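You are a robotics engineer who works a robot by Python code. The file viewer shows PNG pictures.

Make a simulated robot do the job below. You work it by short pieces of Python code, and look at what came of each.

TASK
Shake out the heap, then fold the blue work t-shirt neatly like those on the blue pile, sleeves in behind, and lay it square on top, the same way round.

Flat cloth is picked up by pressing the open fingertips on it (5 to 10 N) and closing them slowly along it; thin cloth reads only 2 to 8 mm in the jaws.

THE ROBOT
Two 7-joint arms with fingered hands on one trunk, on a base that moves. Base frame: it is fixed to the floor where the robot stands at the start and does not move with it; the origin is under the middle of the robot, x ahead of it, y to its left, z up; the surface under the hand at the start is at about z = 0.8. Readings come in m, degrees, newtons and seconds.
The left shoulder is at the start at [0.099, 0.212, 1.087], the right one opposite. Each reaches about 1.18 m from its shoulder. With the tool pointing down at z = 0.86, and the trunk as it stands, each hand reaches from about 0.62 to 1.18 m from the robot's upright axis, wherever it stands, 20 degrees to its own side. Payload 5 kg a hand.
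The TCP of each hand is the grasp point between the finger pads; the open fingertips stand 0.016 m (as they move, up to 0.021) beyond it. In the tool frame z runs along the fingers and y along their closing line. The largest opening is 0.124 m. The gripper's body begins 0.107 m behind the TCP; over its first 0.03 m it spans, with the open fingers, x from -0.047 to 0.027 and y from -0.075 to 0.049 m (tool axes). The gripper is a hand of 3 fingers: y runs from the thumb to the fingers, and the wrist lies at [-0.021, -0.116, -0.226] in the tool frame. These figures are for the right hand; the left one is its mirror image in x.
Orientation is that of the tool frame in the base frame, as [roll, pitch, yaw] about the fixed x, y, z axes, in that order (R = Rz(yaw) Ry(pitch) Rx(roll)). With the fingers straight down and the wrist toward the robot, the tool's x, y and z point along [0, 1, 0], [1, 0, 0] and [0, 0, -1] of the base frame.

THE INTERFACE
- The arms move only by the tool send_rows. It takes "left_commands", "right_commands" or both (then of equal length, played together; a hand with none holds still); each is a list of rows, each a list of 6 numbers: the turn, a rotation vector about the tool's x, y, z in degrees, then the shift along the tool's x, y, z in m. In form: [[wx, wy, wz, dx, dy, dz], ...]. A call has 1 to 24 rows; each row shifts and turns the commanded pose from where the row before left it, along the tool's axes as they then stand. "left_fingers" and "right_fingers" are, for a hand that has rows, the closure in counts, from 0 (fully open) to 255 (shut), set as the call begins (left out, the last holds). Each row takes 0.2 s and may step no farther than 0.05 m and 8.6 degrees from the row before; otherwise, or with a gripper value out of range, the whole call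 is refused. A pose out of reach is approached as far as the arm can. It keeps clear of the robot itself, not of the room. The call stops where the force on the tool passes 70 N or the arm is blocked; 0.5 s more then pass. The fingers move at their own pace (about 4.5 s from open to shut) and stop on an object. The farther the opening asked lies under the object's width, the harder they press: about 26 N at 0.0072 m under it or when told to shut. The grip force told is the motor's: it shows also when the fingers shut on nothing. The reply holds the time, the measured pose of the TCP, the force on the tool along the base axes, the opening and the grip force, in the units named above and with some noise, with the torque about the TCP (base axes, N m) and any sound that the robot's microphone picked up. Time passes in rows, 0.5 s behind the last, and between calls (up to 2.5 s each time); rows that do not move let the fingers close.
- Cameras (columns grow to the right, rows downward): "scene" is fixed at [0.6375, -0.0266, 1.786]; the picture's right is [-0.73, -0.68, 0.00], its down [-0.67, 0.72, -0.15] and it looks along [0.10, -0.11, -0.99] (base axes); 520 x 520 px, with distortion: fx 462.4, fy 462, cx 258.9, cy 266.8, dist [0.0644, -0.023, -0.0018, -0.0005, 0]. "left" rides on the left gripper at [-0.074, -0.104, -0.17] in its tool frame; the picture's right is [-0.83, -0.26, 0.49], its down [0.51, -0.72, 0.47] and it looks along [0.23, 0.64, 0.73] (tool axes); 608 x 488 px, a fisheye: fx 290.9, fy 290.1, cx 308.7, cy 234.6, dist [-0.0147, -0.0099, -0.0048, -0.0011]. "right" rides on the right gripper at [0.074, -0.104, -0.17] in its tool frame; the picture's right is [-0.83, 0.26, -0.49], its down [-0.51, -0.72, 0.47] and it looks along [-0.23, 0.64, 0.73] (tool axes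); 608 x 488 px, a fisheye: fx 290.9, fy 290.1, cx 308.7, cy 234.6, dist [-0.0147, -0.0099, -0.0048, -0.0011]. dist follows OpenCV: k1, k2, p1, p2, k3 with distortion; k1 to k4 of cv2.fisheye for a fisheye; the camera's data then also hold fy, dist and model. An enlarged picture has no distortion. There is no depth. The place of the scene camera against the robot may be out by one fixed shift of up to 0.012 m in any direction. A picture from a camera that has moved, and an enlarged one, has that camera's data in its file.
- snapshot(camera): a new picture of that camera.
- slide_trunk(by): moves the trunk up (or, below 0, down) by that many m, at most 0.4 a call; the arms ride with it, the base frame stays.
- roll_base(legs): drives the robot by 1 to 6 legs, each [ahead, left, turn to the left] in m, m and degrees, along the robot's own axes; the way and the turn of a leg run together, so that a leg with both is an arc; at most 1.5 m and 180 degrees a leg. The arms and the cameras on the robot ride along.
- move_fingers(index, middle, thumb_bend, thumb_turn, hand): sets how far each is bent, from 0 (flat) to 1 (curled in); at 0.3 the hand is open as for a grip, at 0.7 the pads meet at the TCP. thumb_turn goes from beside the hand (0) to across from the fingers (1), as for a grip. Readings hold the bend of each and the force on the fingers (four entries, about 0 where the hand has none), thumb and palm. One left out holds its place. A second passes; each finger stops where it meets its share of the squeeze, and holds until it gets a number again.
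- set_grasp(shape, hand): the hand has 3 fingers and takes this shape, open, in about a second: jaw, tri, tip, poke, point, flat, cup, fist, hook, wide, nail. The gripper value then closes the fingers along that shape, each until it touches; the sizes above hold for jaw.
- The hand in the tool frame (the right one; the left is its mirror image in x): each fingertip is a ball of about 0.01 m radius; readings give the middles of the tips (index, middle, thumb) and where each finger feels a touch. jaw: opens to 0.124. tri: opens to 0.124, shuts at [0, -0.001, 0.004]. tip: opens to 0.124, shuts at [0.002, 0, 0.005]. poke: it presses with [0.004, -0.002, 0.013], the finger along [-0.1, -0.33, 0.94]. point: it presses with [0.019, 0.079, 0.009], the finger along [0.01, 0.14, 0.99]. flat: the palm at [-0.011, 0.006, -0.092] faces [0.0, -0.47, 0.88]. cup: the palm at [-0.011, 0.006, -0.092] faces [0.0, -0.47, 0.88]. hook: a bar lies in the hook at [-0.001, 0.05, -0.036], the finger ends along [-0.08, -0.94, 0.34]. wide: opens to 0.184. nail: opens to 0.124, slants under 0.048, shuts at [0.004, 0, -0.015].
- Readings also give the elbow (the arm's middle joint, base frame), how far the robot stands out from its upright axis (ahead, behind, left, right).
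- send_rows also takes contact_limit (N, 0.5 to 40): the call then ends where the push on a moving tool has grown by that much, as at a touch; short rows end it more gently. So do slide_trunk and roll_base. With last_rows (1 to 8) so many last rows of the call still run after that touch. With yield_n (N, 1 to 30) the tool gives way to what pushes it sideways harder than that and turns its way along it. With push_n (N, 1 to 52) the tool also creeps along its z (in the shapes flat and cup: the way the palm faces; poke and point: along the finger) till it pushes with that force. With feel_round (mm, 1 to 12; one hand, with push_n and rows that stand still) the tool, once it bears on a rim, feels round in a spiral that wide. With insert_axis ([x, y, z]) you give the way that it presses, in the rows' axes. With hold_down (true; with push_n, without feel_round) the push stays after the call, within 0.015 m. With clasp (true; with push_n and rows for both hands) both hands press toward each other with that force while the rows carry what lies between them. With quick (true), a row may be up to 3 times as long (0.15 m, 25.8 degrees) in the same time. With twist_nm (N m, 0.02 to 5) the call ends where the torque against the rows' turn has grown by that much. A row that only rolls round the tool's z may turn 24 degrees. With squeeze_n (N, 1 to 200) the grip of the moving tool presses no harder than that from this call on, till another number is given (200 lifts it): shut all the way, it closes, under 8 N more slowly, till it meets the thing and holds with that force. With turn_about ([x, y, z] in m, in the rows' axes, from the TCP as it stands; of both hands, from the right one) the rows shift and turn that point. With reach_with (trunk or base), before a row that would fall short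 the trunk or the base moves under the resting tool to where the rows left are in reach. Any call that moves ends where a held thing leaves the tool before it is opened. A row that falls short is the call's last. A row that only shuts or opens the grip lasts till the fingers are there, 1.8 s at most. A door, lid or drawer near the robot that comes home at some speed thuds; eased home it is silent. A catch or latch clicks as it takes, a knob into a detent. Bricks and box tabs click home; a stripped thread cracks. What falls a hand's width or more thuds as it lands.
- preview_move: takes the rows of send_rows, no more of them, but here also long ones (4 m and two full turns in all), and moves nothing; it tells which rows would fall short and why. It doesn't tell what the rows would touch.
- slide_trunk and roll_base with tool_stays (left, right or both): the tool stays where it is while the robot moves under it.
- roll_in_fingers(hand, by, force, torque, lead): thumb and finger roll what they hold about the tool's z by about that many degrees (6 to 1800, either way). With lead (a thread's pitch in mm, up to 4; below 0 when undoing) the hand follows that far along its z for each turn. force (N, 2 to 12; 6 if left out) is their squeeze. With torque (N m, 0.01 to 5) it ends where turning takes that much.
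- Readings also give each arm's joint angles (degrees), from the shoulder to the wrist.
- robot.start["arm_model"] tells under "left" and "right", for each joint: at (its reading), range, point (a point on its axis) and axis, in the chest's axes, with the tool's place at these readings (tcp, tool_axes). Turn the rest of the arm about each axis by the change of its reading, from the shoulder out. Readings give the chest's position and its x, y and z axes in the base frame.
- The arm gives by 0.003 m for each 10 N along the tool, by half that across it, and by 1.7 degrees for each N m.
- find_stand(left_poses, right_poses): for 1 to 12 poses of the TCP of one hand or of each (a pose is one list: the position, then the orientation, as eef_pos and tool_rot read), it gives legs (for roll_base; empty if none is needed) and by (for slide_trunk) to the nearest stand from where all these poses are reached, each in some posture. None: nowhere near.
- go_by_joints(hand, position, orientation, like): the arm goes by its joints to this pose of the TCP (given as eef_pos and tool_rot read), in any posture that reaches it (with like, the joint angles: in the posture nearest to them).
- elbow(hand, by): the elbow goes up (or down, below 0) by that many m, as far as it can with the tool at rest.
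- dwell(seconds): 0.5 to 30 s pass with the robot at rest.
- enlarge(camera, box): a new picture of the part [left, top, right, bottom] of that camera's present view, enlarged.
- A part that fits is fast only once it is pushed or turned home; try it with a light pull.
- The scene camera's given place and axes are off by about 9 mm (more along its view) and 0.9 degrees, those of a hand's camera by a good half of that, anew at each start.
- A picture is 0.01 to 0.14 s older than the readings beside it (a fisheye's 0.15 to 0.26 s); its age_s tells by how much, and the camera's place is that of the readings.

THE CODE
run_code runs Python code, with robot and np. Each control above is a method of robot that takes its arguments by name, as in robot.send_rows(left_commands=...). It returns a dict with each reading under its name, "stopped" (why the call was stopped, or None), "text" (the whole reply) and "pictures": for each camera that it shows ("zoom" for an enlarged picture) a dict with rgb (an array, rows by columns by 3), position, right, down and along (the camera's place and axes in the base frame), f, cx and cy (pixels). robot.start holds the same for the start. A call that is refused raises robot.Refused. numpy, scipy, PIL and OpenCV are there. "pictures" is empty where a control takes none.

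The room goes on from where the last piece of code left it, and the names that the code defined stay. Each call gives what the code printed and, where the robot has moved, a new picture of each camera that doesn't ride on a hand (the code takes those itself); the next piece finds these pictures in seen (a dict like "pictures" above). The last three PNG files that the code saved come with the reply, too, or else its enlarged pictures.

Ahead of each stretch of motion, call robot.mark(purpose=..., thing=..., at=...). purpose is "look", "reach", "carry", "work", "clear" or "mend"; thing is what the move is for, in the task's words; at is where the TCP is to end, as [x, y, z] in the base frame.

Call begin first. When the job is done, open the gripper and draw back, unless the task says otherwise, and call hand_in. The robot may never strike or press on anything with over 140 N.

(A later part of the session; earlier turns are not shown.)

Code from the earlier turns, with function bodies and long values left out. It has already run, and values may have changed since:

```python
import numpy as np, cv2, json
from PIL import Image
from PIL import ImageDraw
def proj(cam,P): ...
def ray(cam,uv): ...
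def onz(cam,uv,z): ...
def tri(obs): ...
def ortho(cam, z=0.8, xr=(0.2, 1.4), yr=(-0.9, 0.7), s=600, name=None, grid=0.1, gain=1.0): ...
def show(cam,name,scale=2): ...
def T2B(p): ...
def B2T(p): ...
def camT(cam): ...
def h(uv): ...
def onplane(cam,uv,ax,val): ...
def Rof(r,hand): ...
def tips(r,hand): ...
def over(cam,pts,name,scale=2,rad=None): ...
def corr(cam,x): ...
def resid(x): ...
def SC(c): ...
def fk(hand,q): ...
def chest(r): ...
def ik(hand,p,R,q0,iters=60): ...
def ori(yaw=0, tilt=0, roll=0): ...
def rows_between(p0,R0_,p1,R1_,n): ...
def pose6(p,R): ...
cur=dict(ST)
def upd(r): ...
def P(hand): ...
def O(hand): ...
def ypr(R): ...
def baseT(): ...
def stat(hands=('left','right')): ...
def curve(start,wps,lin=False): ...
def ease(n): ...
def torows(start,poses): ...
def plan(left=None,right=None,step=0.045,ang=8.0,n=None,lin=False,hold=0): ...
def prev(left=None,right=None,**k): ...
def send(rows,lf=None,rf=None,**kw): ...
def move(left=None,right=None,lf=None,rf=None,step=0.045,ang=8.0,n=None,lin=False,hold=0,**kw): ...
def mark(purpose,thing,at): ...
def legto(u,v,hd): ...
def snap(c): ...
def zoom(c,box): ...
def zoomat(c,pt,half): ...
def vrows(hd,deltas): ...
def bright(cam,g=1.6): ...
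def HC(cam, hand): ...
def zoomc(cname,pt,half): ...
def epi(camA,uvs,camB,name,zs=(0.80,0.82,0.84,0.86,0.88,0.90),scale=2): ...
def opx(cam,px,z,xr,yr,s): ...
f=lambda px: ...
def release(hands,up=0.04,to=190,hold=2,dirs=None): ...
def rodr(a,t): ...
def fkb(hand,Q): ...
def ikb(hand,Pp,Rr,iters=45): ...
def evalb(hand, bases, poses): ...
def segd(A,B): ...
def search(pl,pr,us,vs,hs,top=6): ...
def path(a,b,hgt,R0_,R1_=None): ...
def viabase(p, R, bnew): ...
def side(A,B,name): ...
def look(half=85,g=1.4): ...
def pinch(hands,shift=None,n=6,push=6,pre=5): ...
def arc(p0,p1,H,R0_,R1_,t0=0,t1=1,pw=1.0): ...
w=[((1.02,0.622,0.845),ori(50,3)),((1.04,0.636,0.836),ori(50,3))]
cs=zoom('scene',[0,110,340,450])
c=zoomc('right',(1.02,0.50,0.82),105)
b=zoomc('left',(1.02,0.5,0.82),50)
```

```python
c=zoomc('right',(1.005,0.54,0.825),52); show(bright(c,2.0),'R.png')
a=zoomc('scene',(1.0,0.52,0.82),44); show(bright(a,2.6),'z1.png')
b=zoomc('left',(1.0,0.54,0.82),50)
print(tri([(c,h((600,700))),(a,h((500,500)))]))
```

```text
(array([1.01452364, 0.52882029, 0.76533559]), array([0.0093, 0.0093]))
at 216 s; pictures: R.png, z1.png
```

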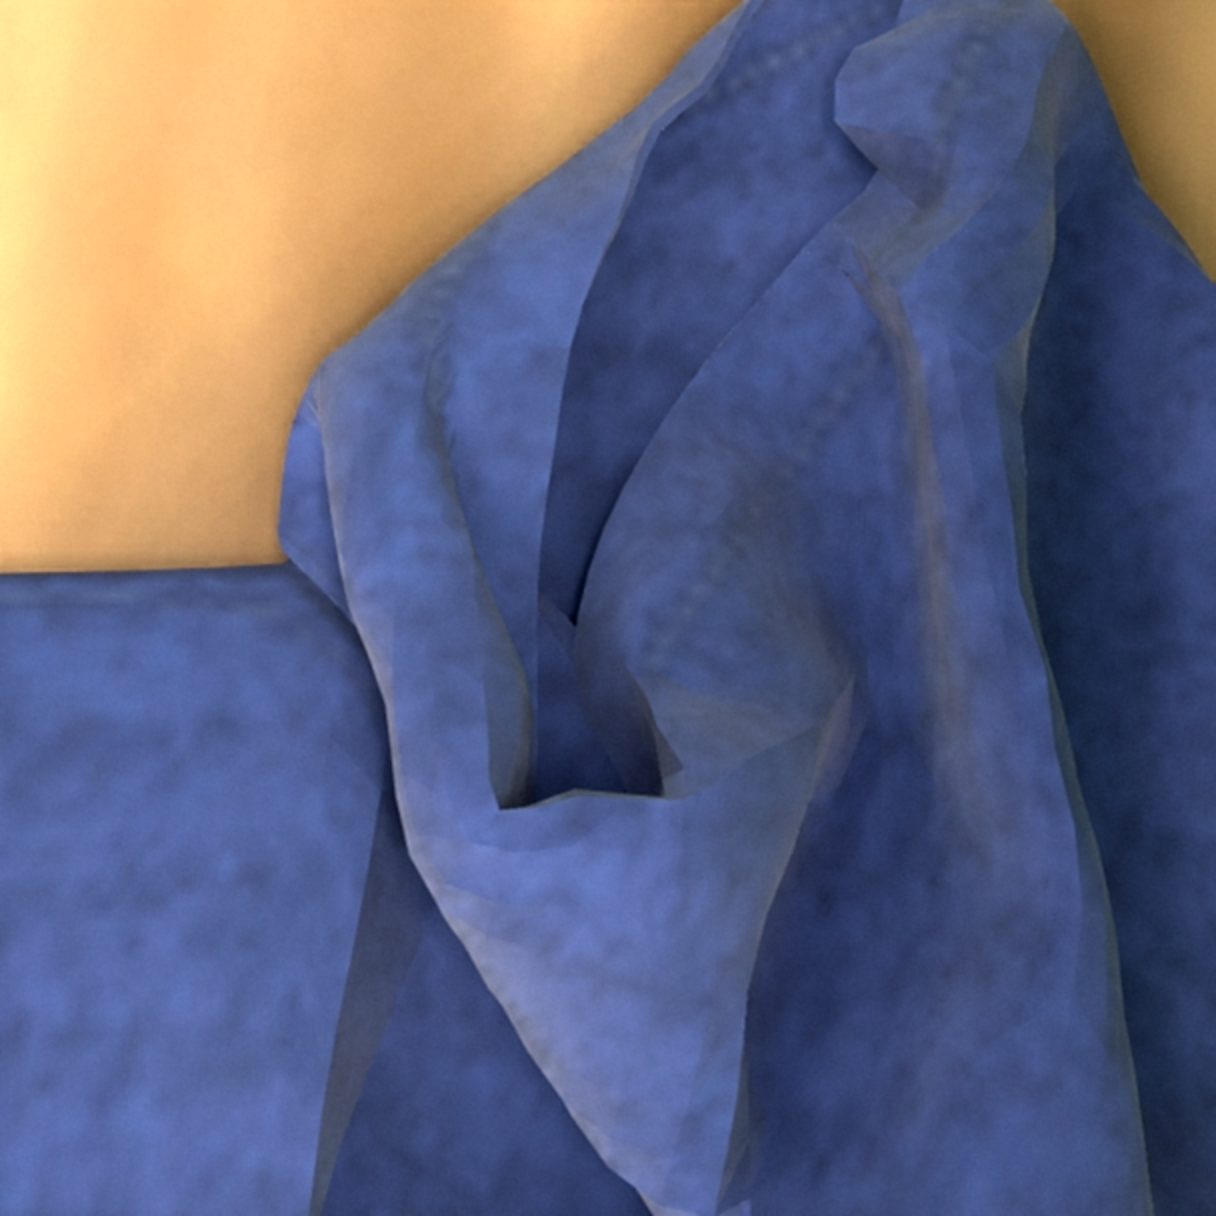

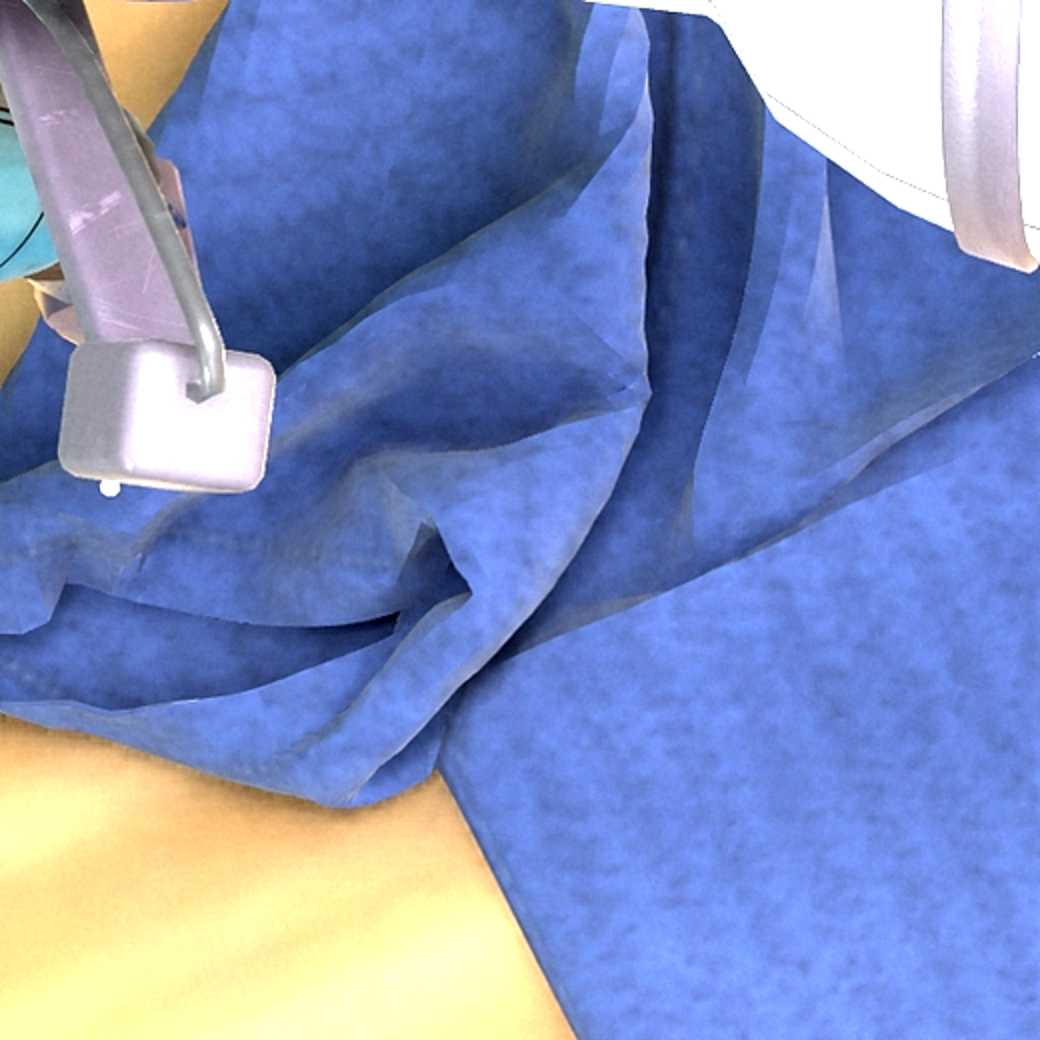

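```python
show(bright(b,1.8),'z2.png')
print(tri([(c,h((500,808))),(a,h((470,594)))]), tri([(c,h((662,795))),(a,h((432,522)))]), tri([(c,h((720,1210))),(a,h((648,395)))]))
epi(a,[h((470,594)),h((432,522)),h((648,395)),h((440,772))],b,'z2.png',zs=(0.80,0.82,0.84,0.86))
hb=zoomc('left',(0.60,0.38,0.81),85); show(bright(hb,1.5),'L.png')
ha=zoomc('scene',(0.61,0.38,0.81),50); ortho(bright(ha,1.8),z=0.815,xr=(0.5,0.74),yr=(0.27,0.51),s=3000,grid=0.02,name='o0.png')
```

```text
(array([0.98206027, 0.51274685, 0.82795485]), array([0.0003, 0.0003])) (array([0.99654505, 0.51366003, 0.82959733]), array([0.0001, 0.0001])) (array([1.02005551, 0.48343591, 0.78410733]), array([0.0001, 0.0001]))
at 216 s; pictures: z2.png, L.png, o0.png
```

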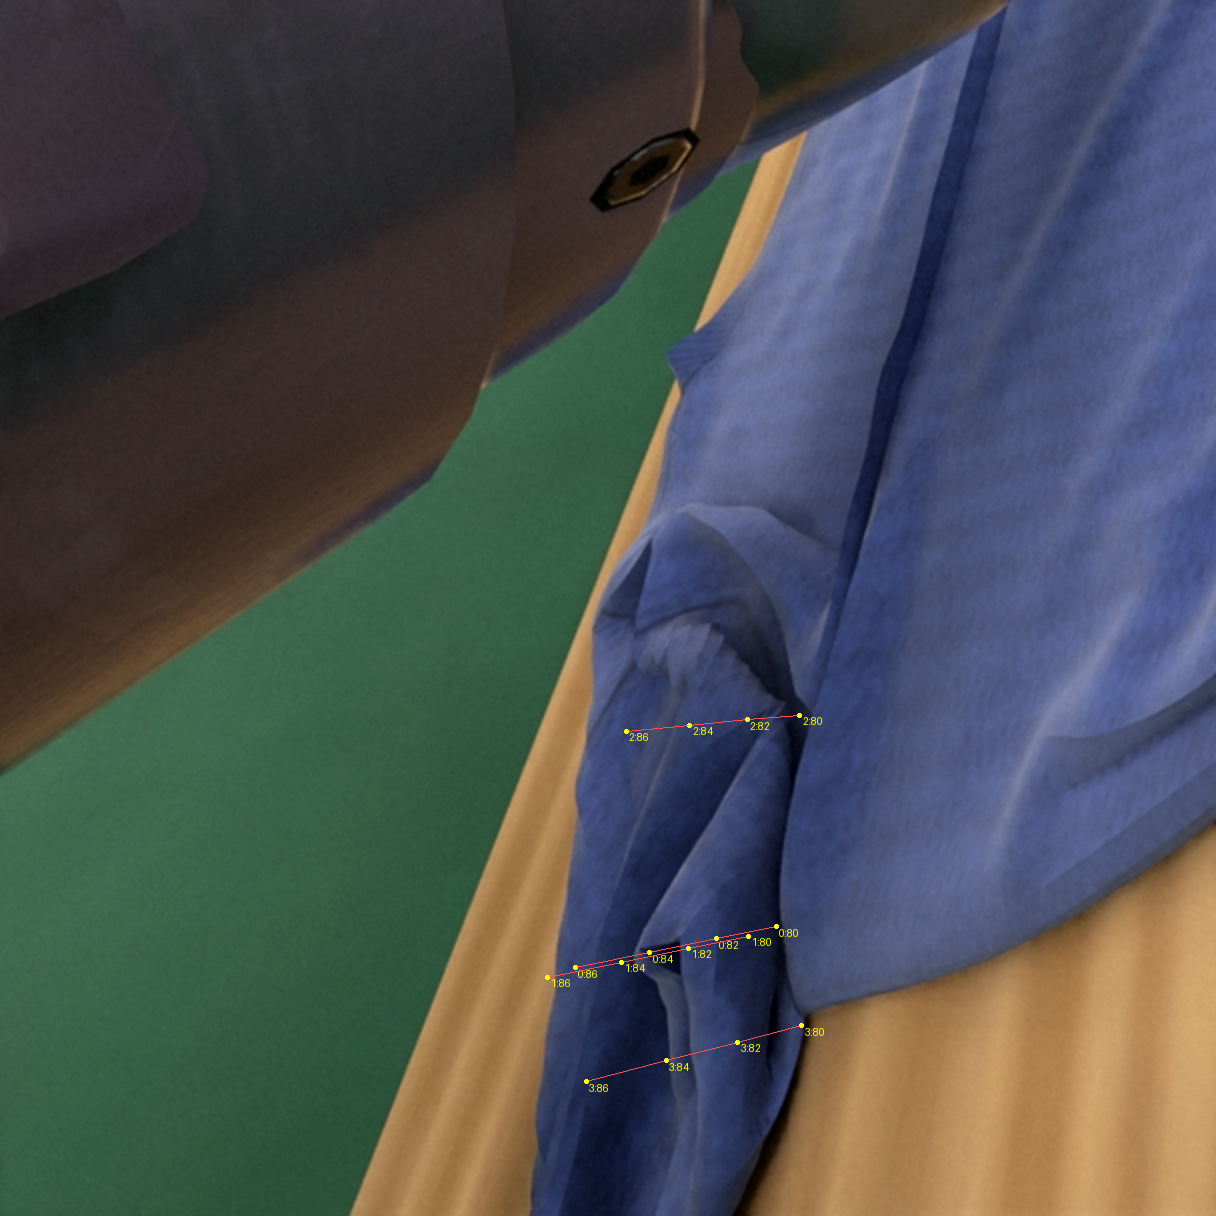

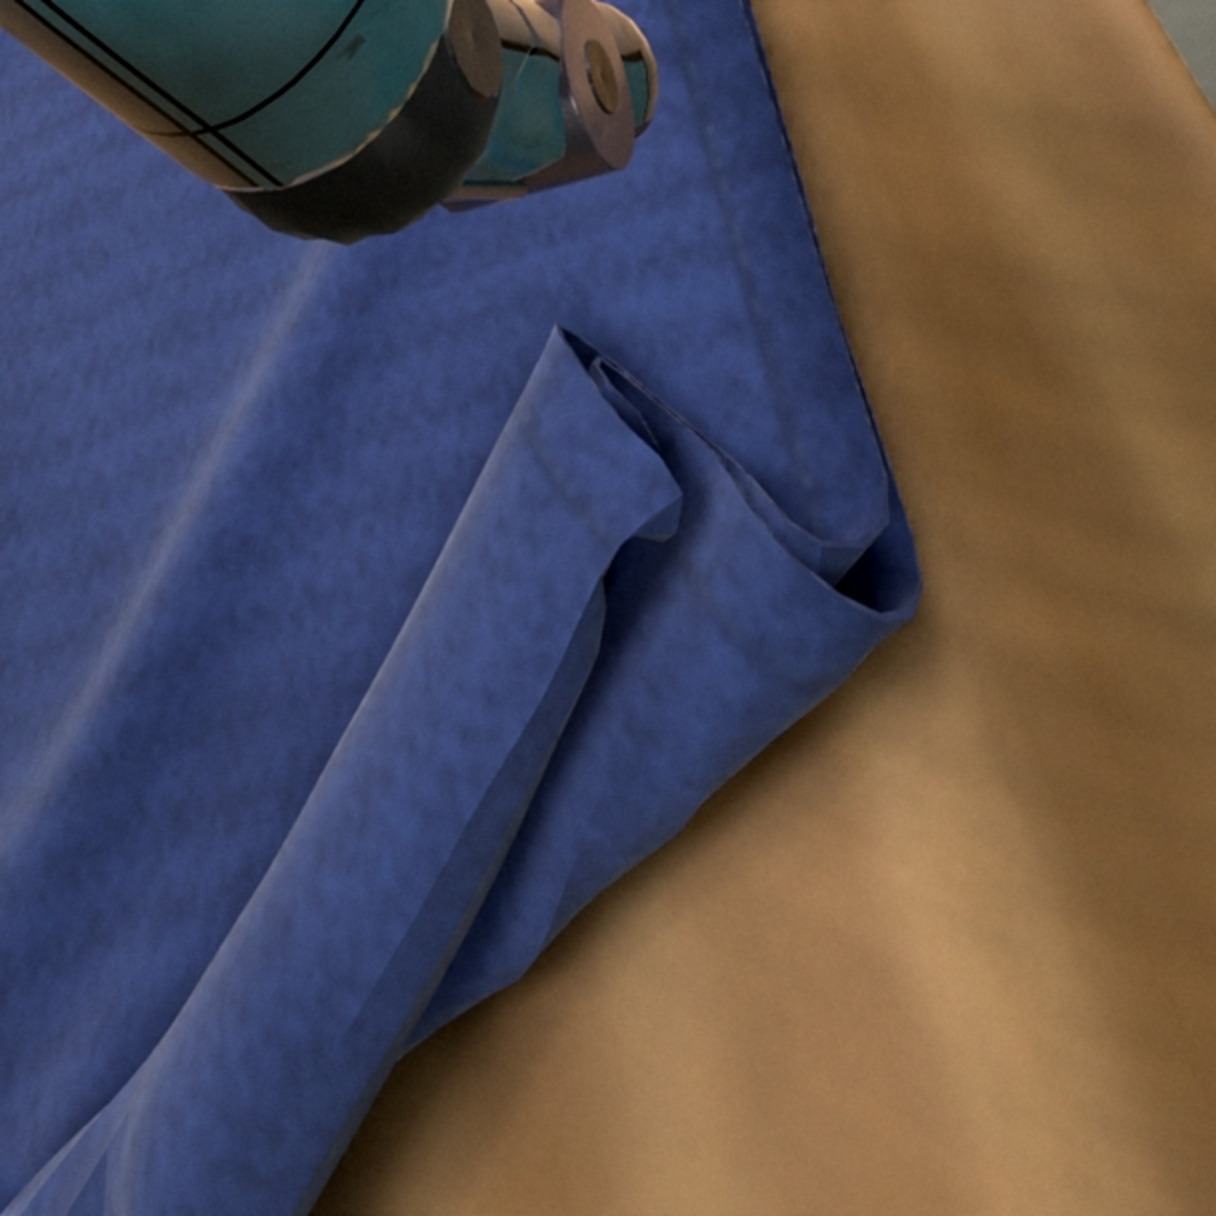

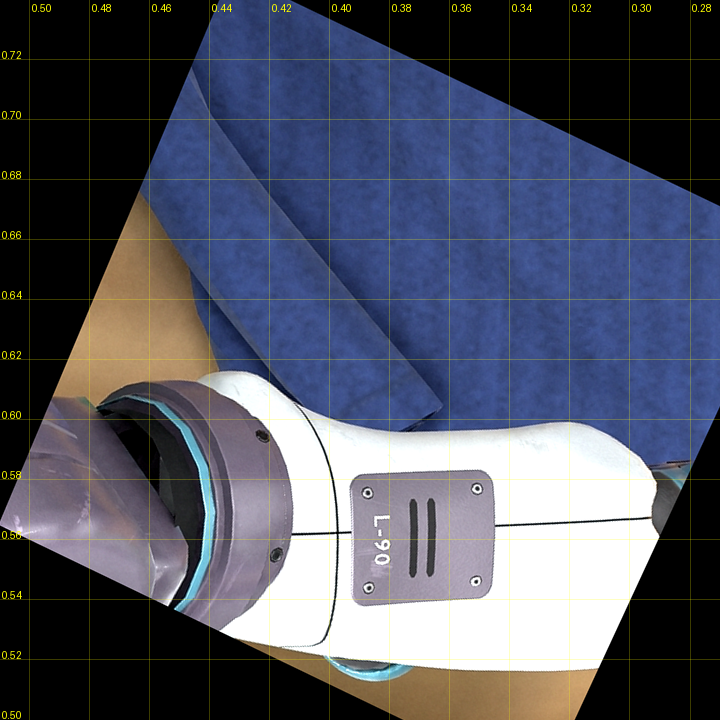

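```python
import inspect
print(stat(['left','right']))
```

```text
left P [0.5593 0.3211 0.8806] ypr [-88.    0.   -0.1] F [ 0.  -0.4  0. ] gap 0.0337 grip 0.1 ff [0.0, 0.1, 0.0, 0.1, 0.0, 0.0] q [100.1, 26.2, -56.2, 111.8, 103.4, -93.0, -45.6] elb [0.23 0.63 0.91]
right P [1.0296 0.5494 0.93  ] ypr [69.8  5.   0.2] F [-0.1 -0.  -0.1] gap 0.0389 grip 0.1 ff [0.0, 0.0, 0.0, 0.0, 0.0, 0.0] q [117.4, 25.6, -59.0, 51.7, 73.0, -64.3, -9.4] elb [0.77 0.06 1.04]
base [9.80e-02 5.00e-03 4.02e+01] t 215.7 stopped None chest [0.174, -0.0048, 1.0992]
None
at 216 s; pictures: none, as the robot has not moved
```

```python
sc=snap('scene')
ortho(bright(sc,1.3),0.805,(0.45,1.3),(-0.15,0.75),1100,'o.png',0.05)
cr=HC(snap('right'),'right'); cl=HC(snap('left'),'left')
show(bright(cr,1.4),'r.png',2); show(bright(cl,1.4),'l.png',2)
```

```text
at 216 s; pictures: o.png, r.png, l.png
```

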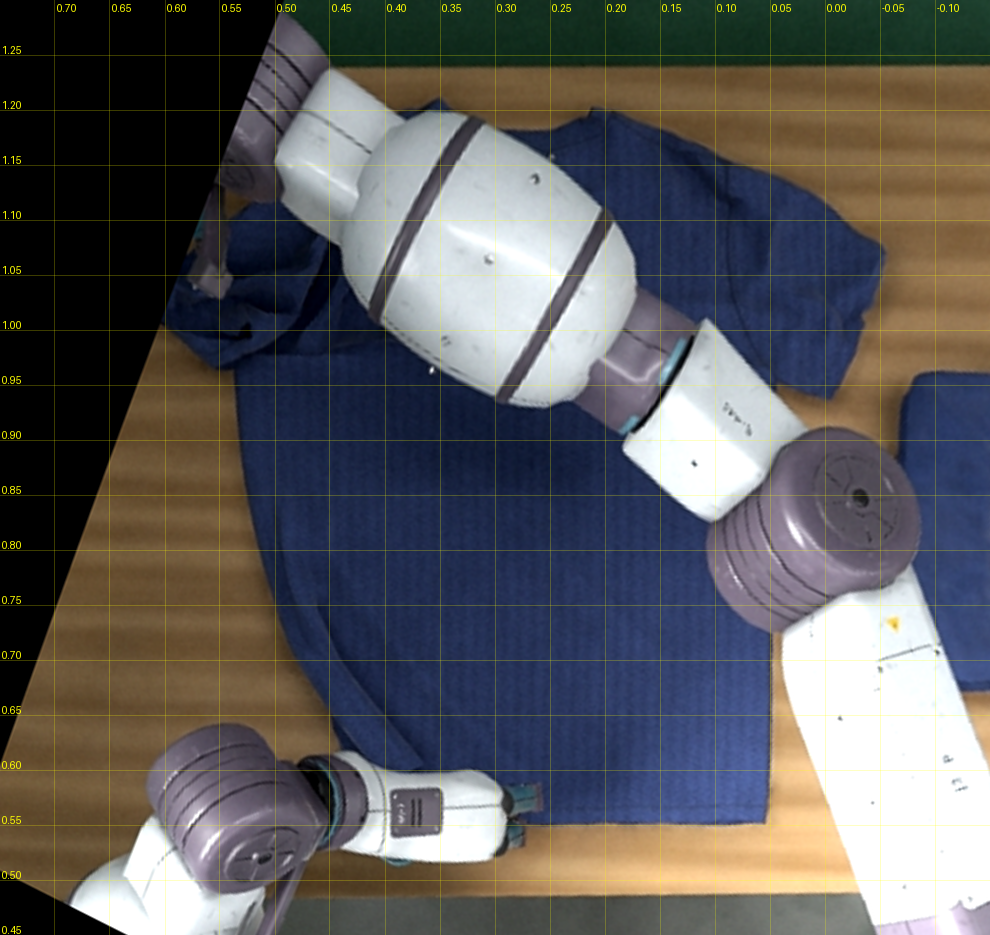

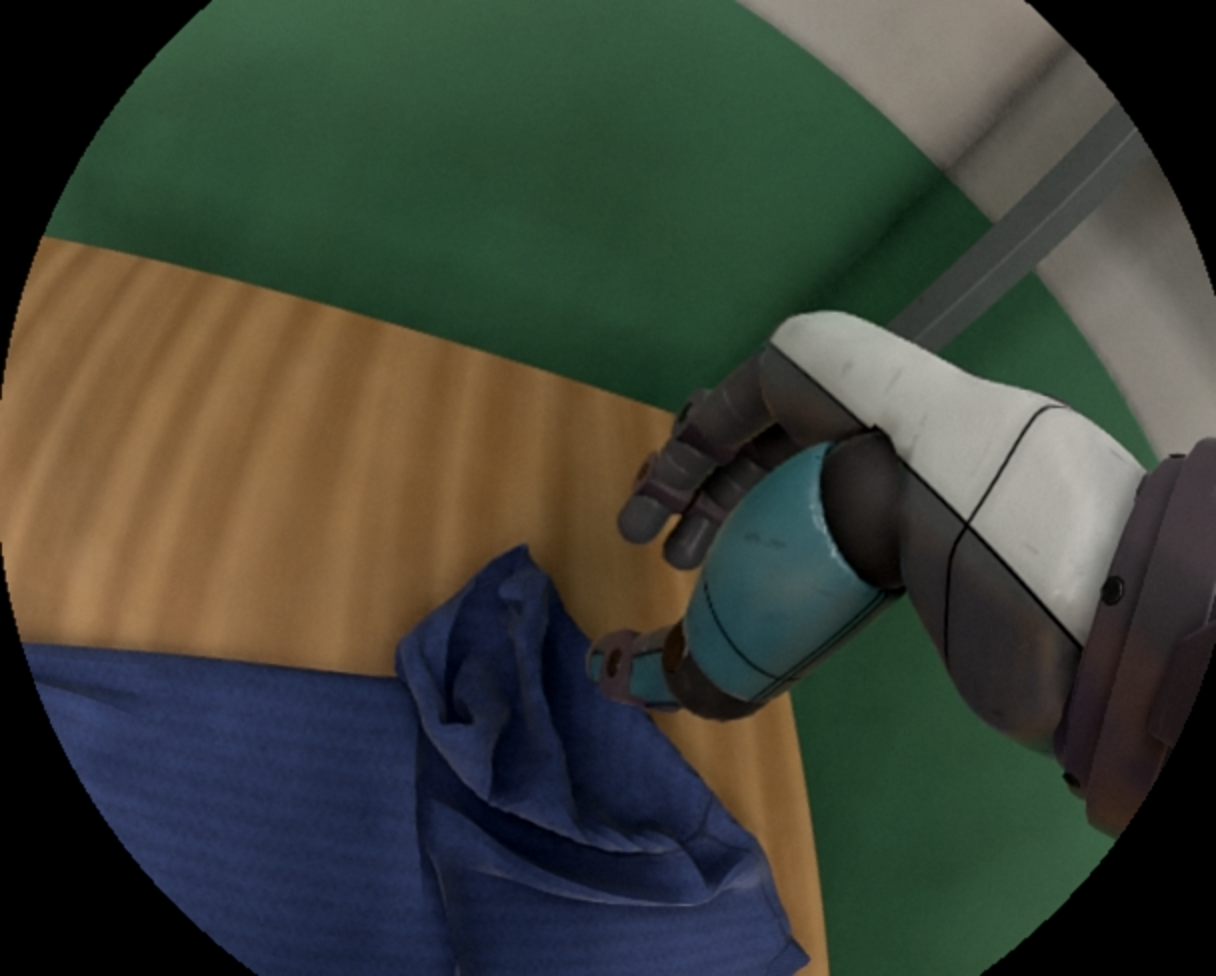

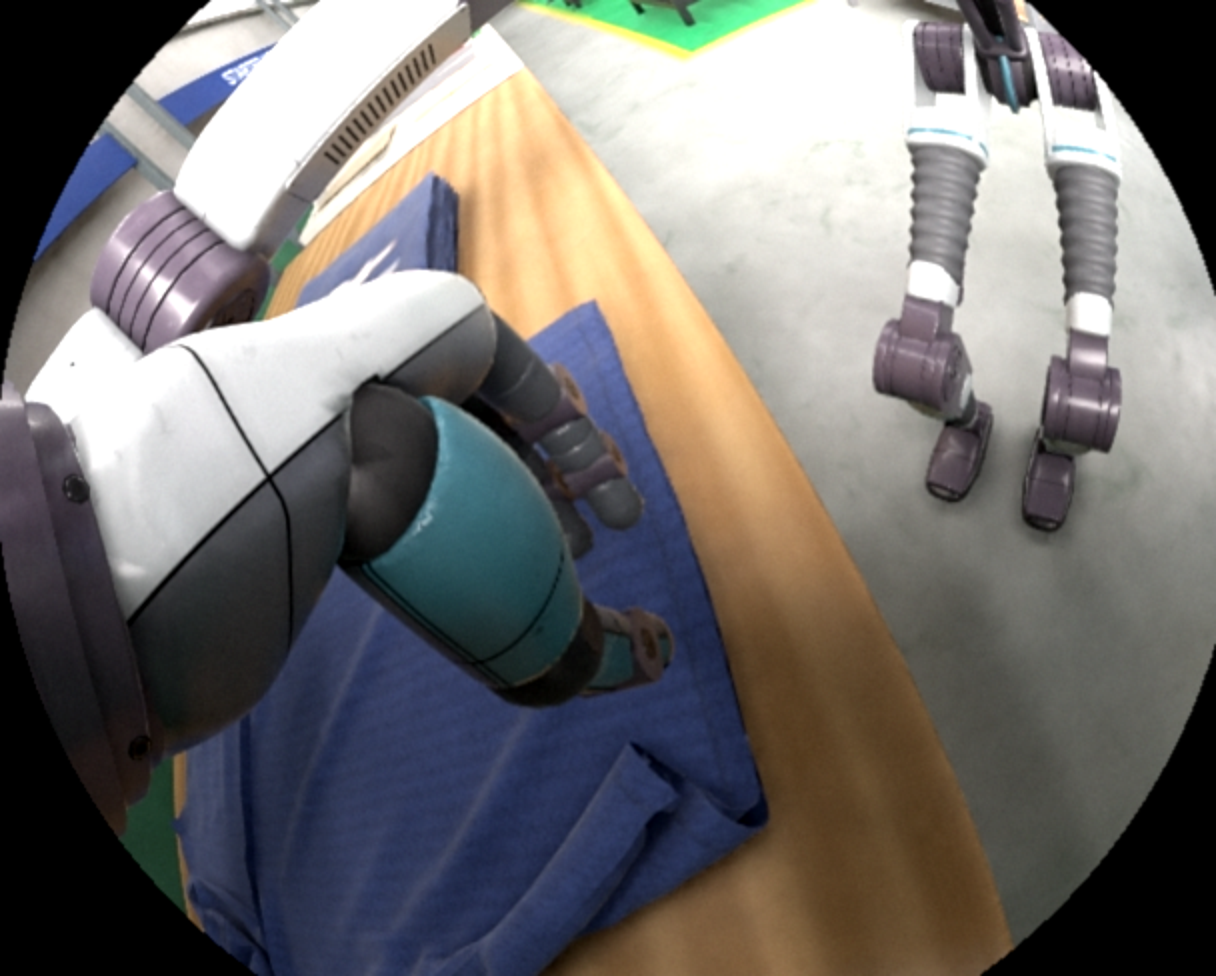

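```python
zr=zoomc('right',[1.04,0.51,0.81],125)
show(bright(zr,1.9),'zr.png',2)
ortho(bright(zr,1.9),0.81,(0.9,1.24),(0.32,0.68),2600,'o.png',0.02)
zs=zoomc('scene',[1.0,0.53,0.81],45)
ortho(bright(zs,1.9),0.81,(0.9,1.15),(0.40,0.68),3000,'os.png',0.02)
```

```text
at 216 s; pictures: zr.png, o.png, os.png
```

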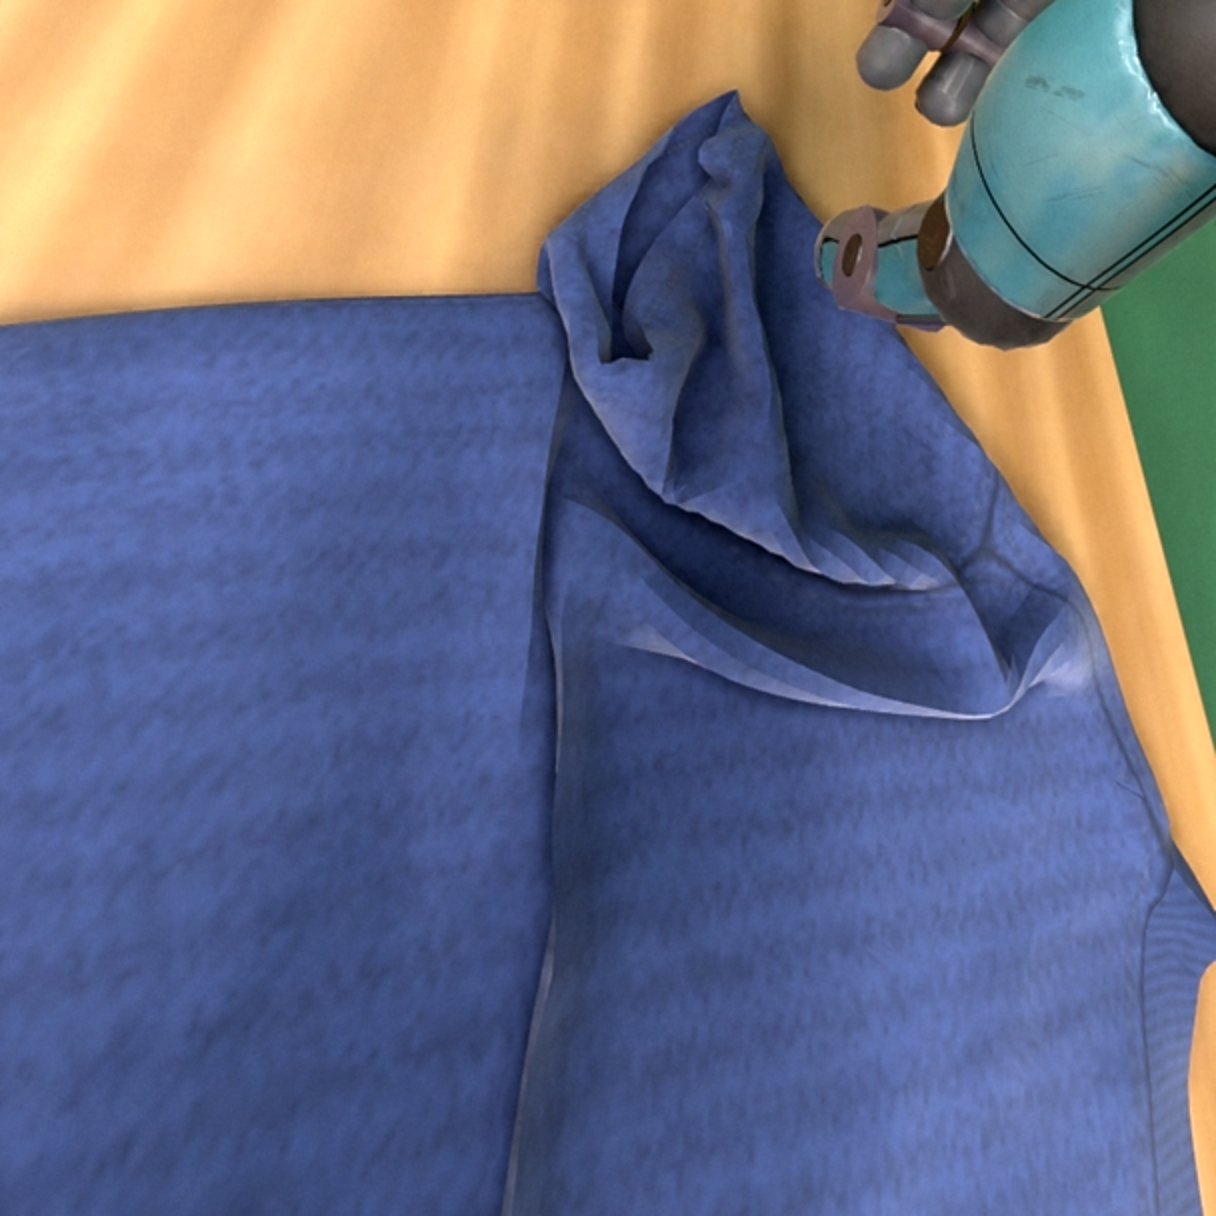

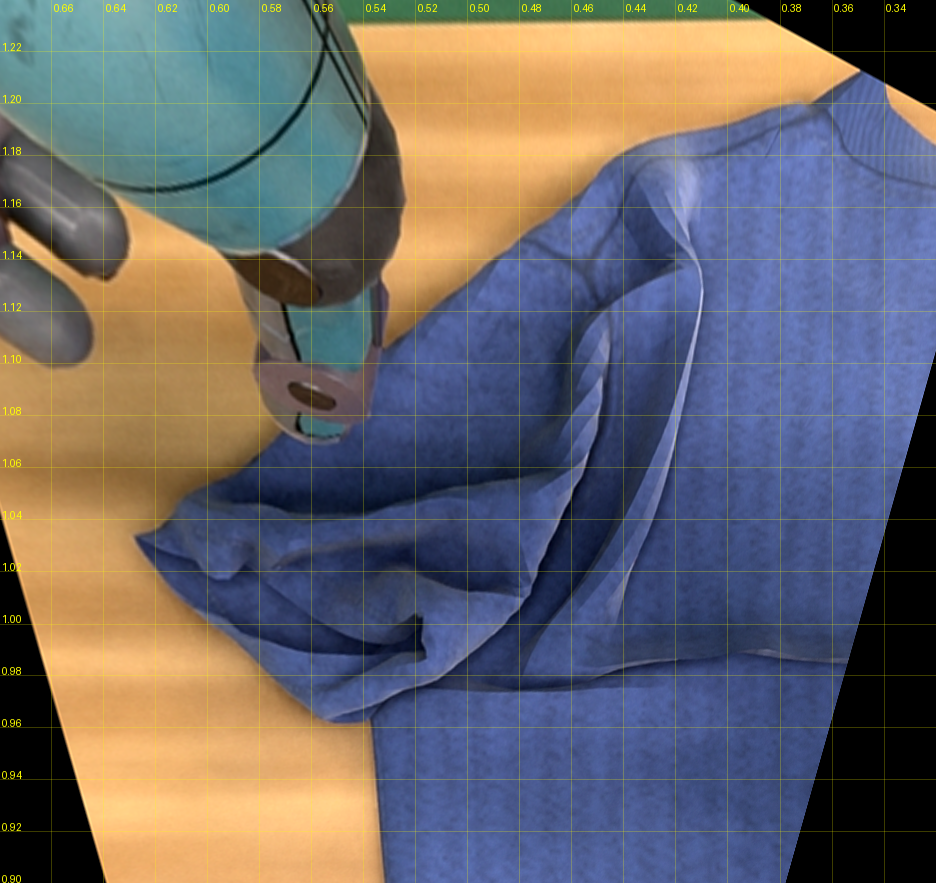

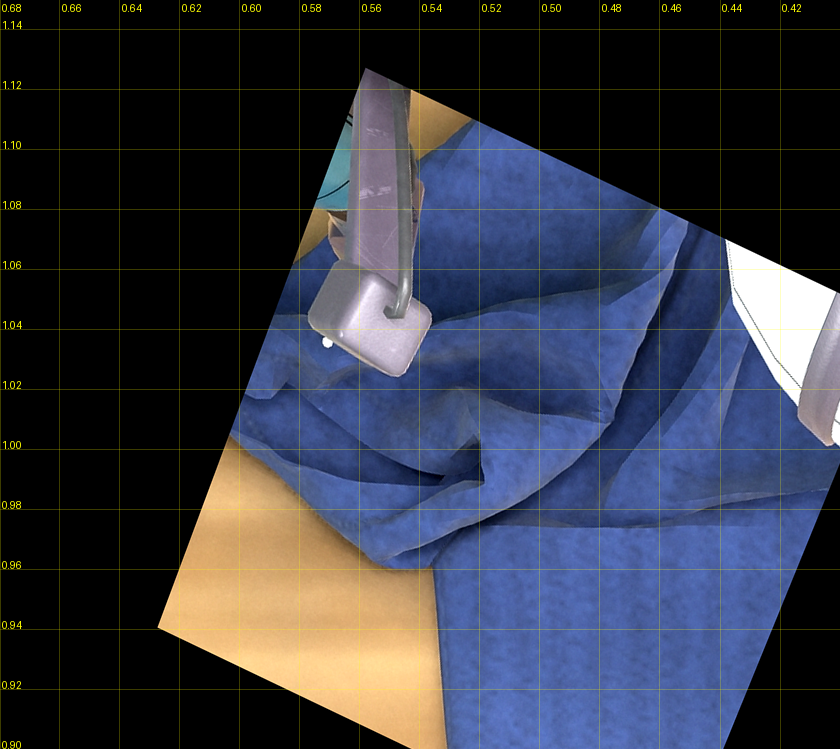

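```python
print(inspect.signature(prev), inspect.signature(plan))
R25=ori(25,0)
prev(right=[([1.005,0.52,0.885],ori(35,0)),([0.998,0.510,0.86],R25),([0.998,0.510,0.833],R25),([0.99,0.54,0.86],R25),([0.962,0.615,0.85],R25),([0.962,0.615,0.825],R25)])
# triangulate the tent between the two views
def unortho(px,xr,yr,s,z): return np.array([xr[1]-px[1]/s,yr[1]-px[0]/s,z])
for a,b in [((425,658),(484,479)),((421,616),(480,438)),((530,595),(614,421)),((225,578),(262,400)),((345,718),(400,565))]:
    pa=unortho(a,(0.9,1.24),(0.32,0.68),2600,0.81); pb=unortho(b,(0.9,1.15),(0.40,0.68),3000,0.81)
    print(tri([(zr,proj(zr,pa)),(zs,proj(zs,pb))]))
zl=zoomc('left',[0.59,0.39,0.81],80)
ortho(bright(zl,1.2),0.812,(0.52,0.72),(0.30,0.50),4000,'ol.png',0.02)
zs2=zoomc('scene',[0.62,0.42,0.81],40)
ortho(bright(zs2,1.7),0.812,(0.52,0.72),(0.30,0.50),4000,'os.png',0.02)
```

```text
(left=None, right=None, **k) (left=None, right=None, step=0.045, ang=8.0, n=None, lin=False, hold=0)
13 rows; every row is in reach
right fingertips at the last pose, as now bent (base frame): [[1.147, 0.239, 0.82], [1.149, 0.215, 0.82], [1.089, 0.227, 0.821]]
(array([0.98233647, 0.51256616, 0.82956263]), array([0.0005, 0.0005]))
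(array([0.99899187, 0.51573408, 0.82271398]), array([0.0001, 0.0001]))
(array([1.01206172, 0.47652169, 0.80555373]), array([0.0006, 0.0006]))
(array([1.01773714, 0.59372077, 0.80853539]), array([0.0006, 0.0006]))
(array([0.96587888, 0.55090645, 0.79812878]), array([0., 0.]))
at 216 s; pictures: scene, ol.png, os.png
```

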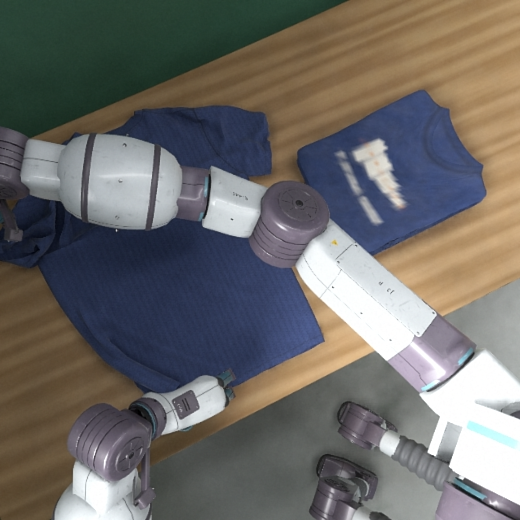

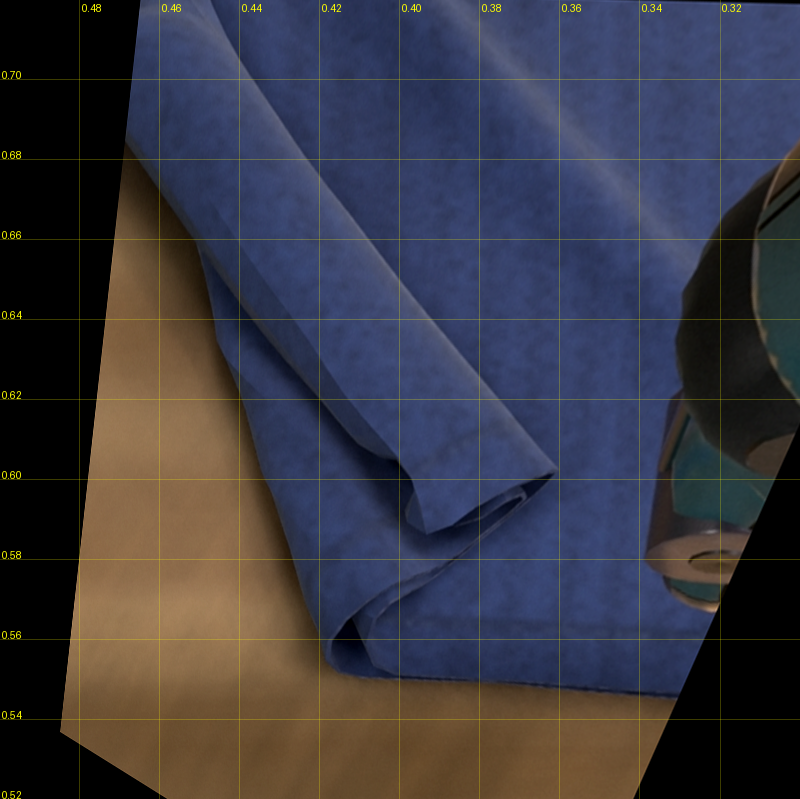

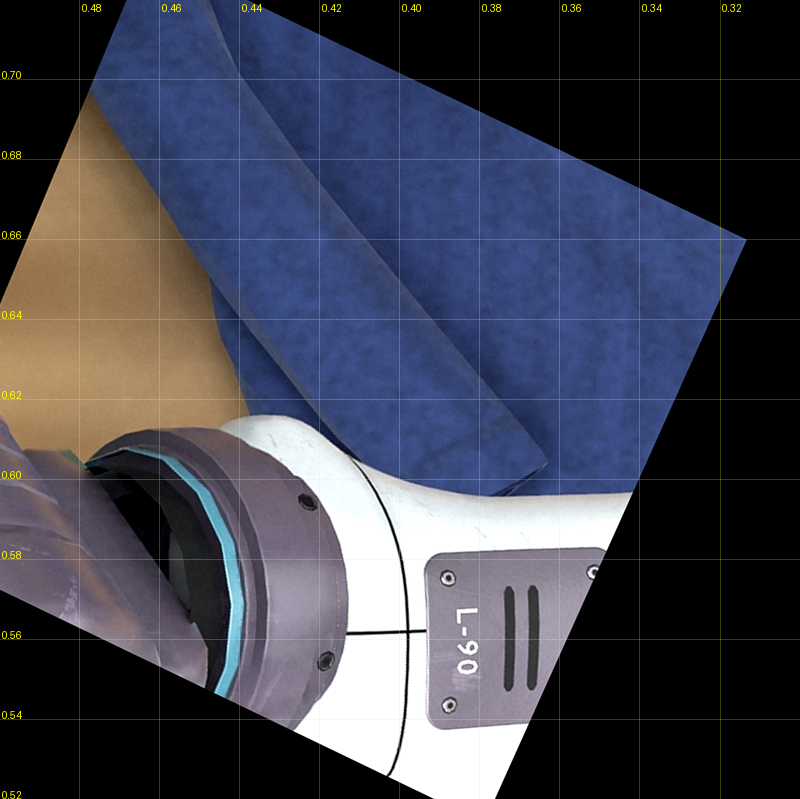

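```python
mark('mend','left sleeve of the t-shirt',[0.994,0.508,0.833])
move(right=[([1.002,0.516,0.89],ori(35,0)),([0.994,0.508,0.862],R25)],rf=182)
stat(['right'])
zr2=zoomc('right',[0.995,0.51,0.82],80); show(bright(zr2,1.9),'zr.png',2)
I=Image.open('zr.png'); D=ImageDraw.Draw(I)
tp=[B2T@np.array(t) if np.shape(B2T)==(3,3) else B2T(t) for t in tips(cur,'right')]
print(np.round(tp,3))
for t in tp:
    for dz in (0,-0.029):
        x,y=proj(zr2,np.array(t)+[0,0,dz])*2; D.ellipse([x-5,y-5,x+5,y+5],outline='red' if dz else 'yellow',width=2)
I.save('zr.png')
```

```text
["right joints allow a turn about the tool's z of: [80.0, -90.0]"]
right P [0.9946 0.5079 0.8619] ypr [25.3  0.1  0.1] F [ 0.2 -0.2  0.2] gap 0.0356 grip 0.0 ff [0.0, 0.0, 0.0, 0.1, 0.0, 0.0] q [114.7, 30.2, -69.4, 70.9, 46.3, -77.5, 53.2] elb [0.77 0.02 1.02]
base [9.80e-02 5.00e-03 4.02e+01] t 217.6 stopped None chest [0.1736, -0.0045, 1.1]
[[1.015 0.527 0.857]
 [1.025 0.505 0.857]
 [0.969 0.495 0.859]]
at 218 s; pictures: scene, zr.png
```

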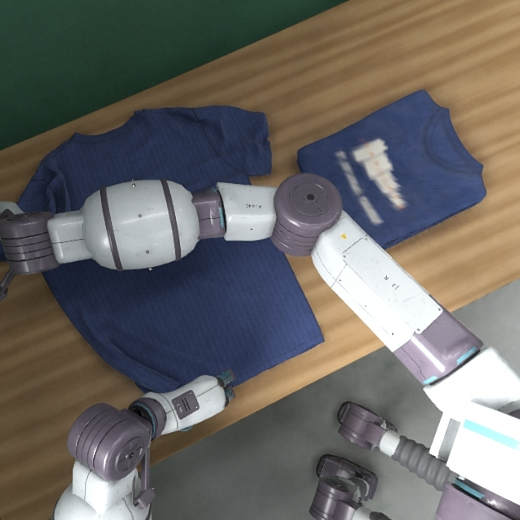

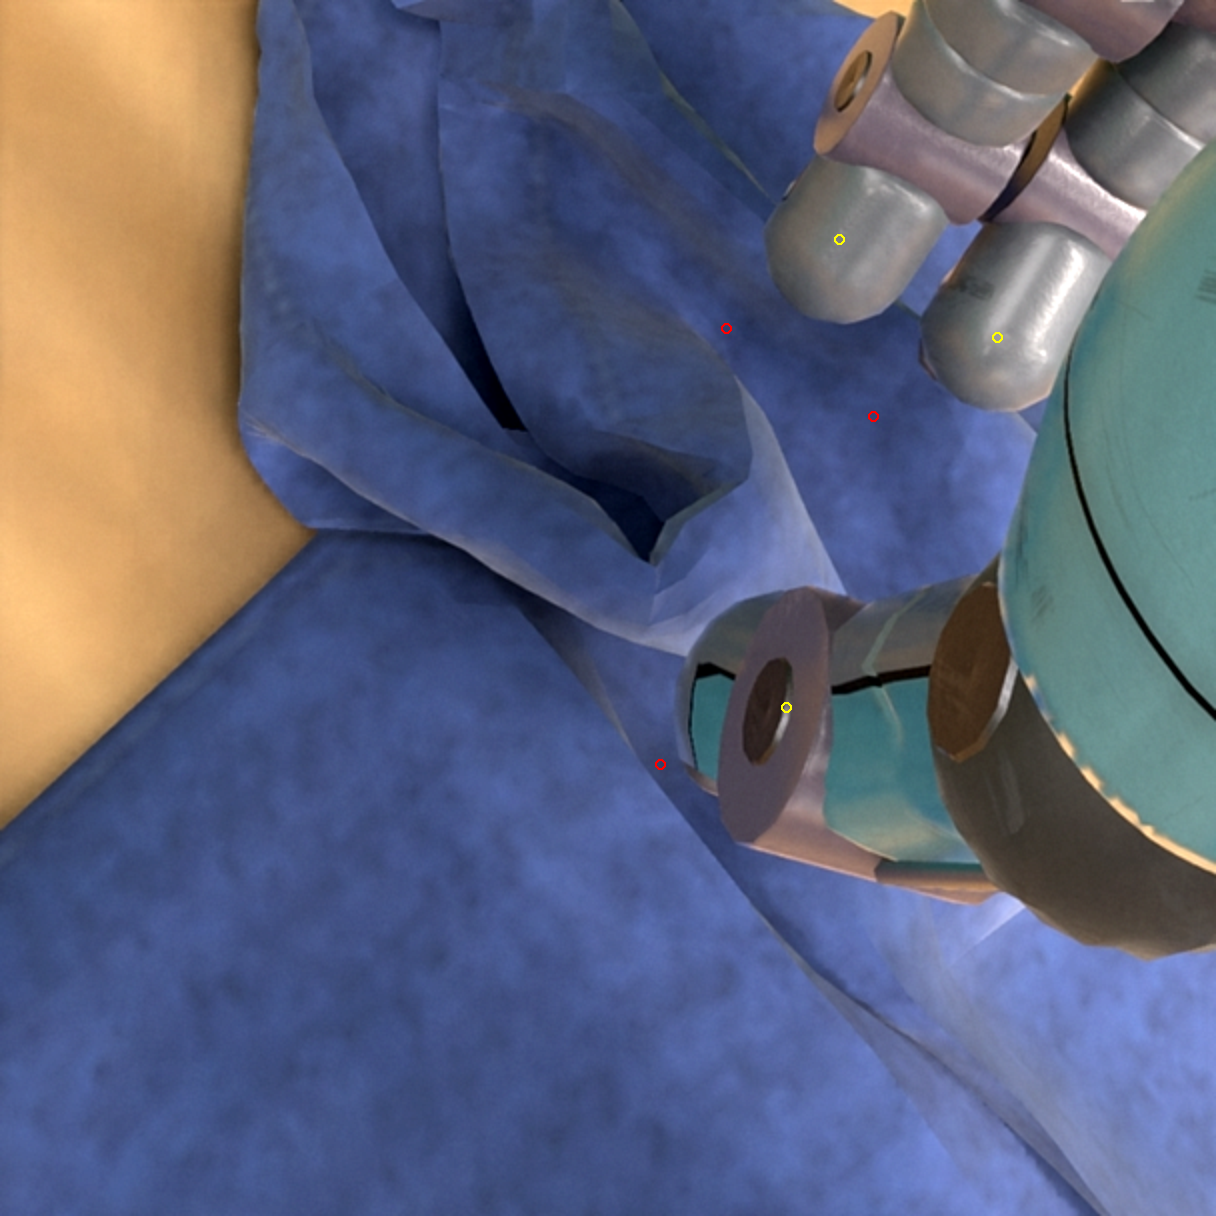

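```python
for a,b in [((612,362),(653,562)),((650,357),(750,475)),((600,362),(650,620)),((553,238),(245,425)),((540,292),(315,528))]:
    print(tri([(zr,h(a)),(zr2,h(b))]))
```

```text
(array([0.9847834 , 0.51209483, 0.82983779]), array([0.0007, 0.0007]))
(array([0.99344374, 0.51212012, 0.8429676 ]), array([0.0005, 0.0005]))
(array([0.97803103, 0.50948979, 0.83577881]), array([0.0027, 0.0027]))
(array([0.96608672, 0.55633392, 0.80654762]), array([0.0005, 0.0005]))
(array([0.96633542, 0.54030692, 0.80107586]), array([0.0008, 0.0008]))
at 218 s; pictures: none, as the robot has not moved
```

```python
move(right=[([0.992,0.507,0.836],R25)],step=0.015)
send({'right':[[0.]*6]*6},rf=255); stat(['right'])
zr3=zoomc('right',P('right'),80)
mark('mend','left sleeve of the t-shirt',[0.968,0.60,0.85])
move(right=[([0.990,0.525,0.852],R25),([0.978,0.565,0.857],R25),([0.968,0.598,0.85],R25)],step=0.02)
stat(['right'])
zr4=zoomc('right',[1.0,0.55,0.81],130)
side(Image.fromarray(bright(zr3,1.9)['rgb']),Image.fromarray(bright(zr4,1.9)['rgb']),'zr.png')
cr=HC(snap('right'),'right'); show(bright(cr,1.5),'r.png',2)
sc=snap('scene')
ortho(bright(sc,1.5),0.805,(0.8,1.3),(0.2,0.7),1800,'o.png',0.05)
```

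```text
["right joints allow a turn about the tool's z of: [80.0, -100.0]"]
["right joints allow a turn about the tool's z of: [80.0, -100.0]"]
right P [0.9914 0.5076 0.836 ] ypr [24.9 -0.3 -0.2] F [-0.   0.3  0. ] gap 0.0 grip 25.6 ff [0.0, 0.0, 0.0, 0.1, 0.1, 0.0] q [113.0, 30.0, -69.6, 71.0, 45.1, -77.0, 54.2] elb [0.77 0.02 1.  ]
base [9.80e-02 5.00e-03 4.02e+01] t 221.8 stopped None chest [0.1739, -0.0043, 1.0999]
["right joints allow a turn about the tool's z of: [60.0, -80.0]"]
right P [0.968  0.5973 0.8502] ypr [24.8 -0.1  0. ] F [-0.  -0.5  0.1] gap 0.0 grip 26.9 ff [0.0, 0.0, 0.0, 0.0, 0.0, 0.1] q [116.1, 18.9, -70.5, 58.9, 43.9, -76.1, 53.9] elb [0.74 0.11 1.02]
base [9.80e-02 5.00e-03 4.02e+01] t 223.6 stopped None chest [0.1739, -0.0043, 1.0998]
at 224 s; pictures: scene, zr.png, r.png, o.png
```

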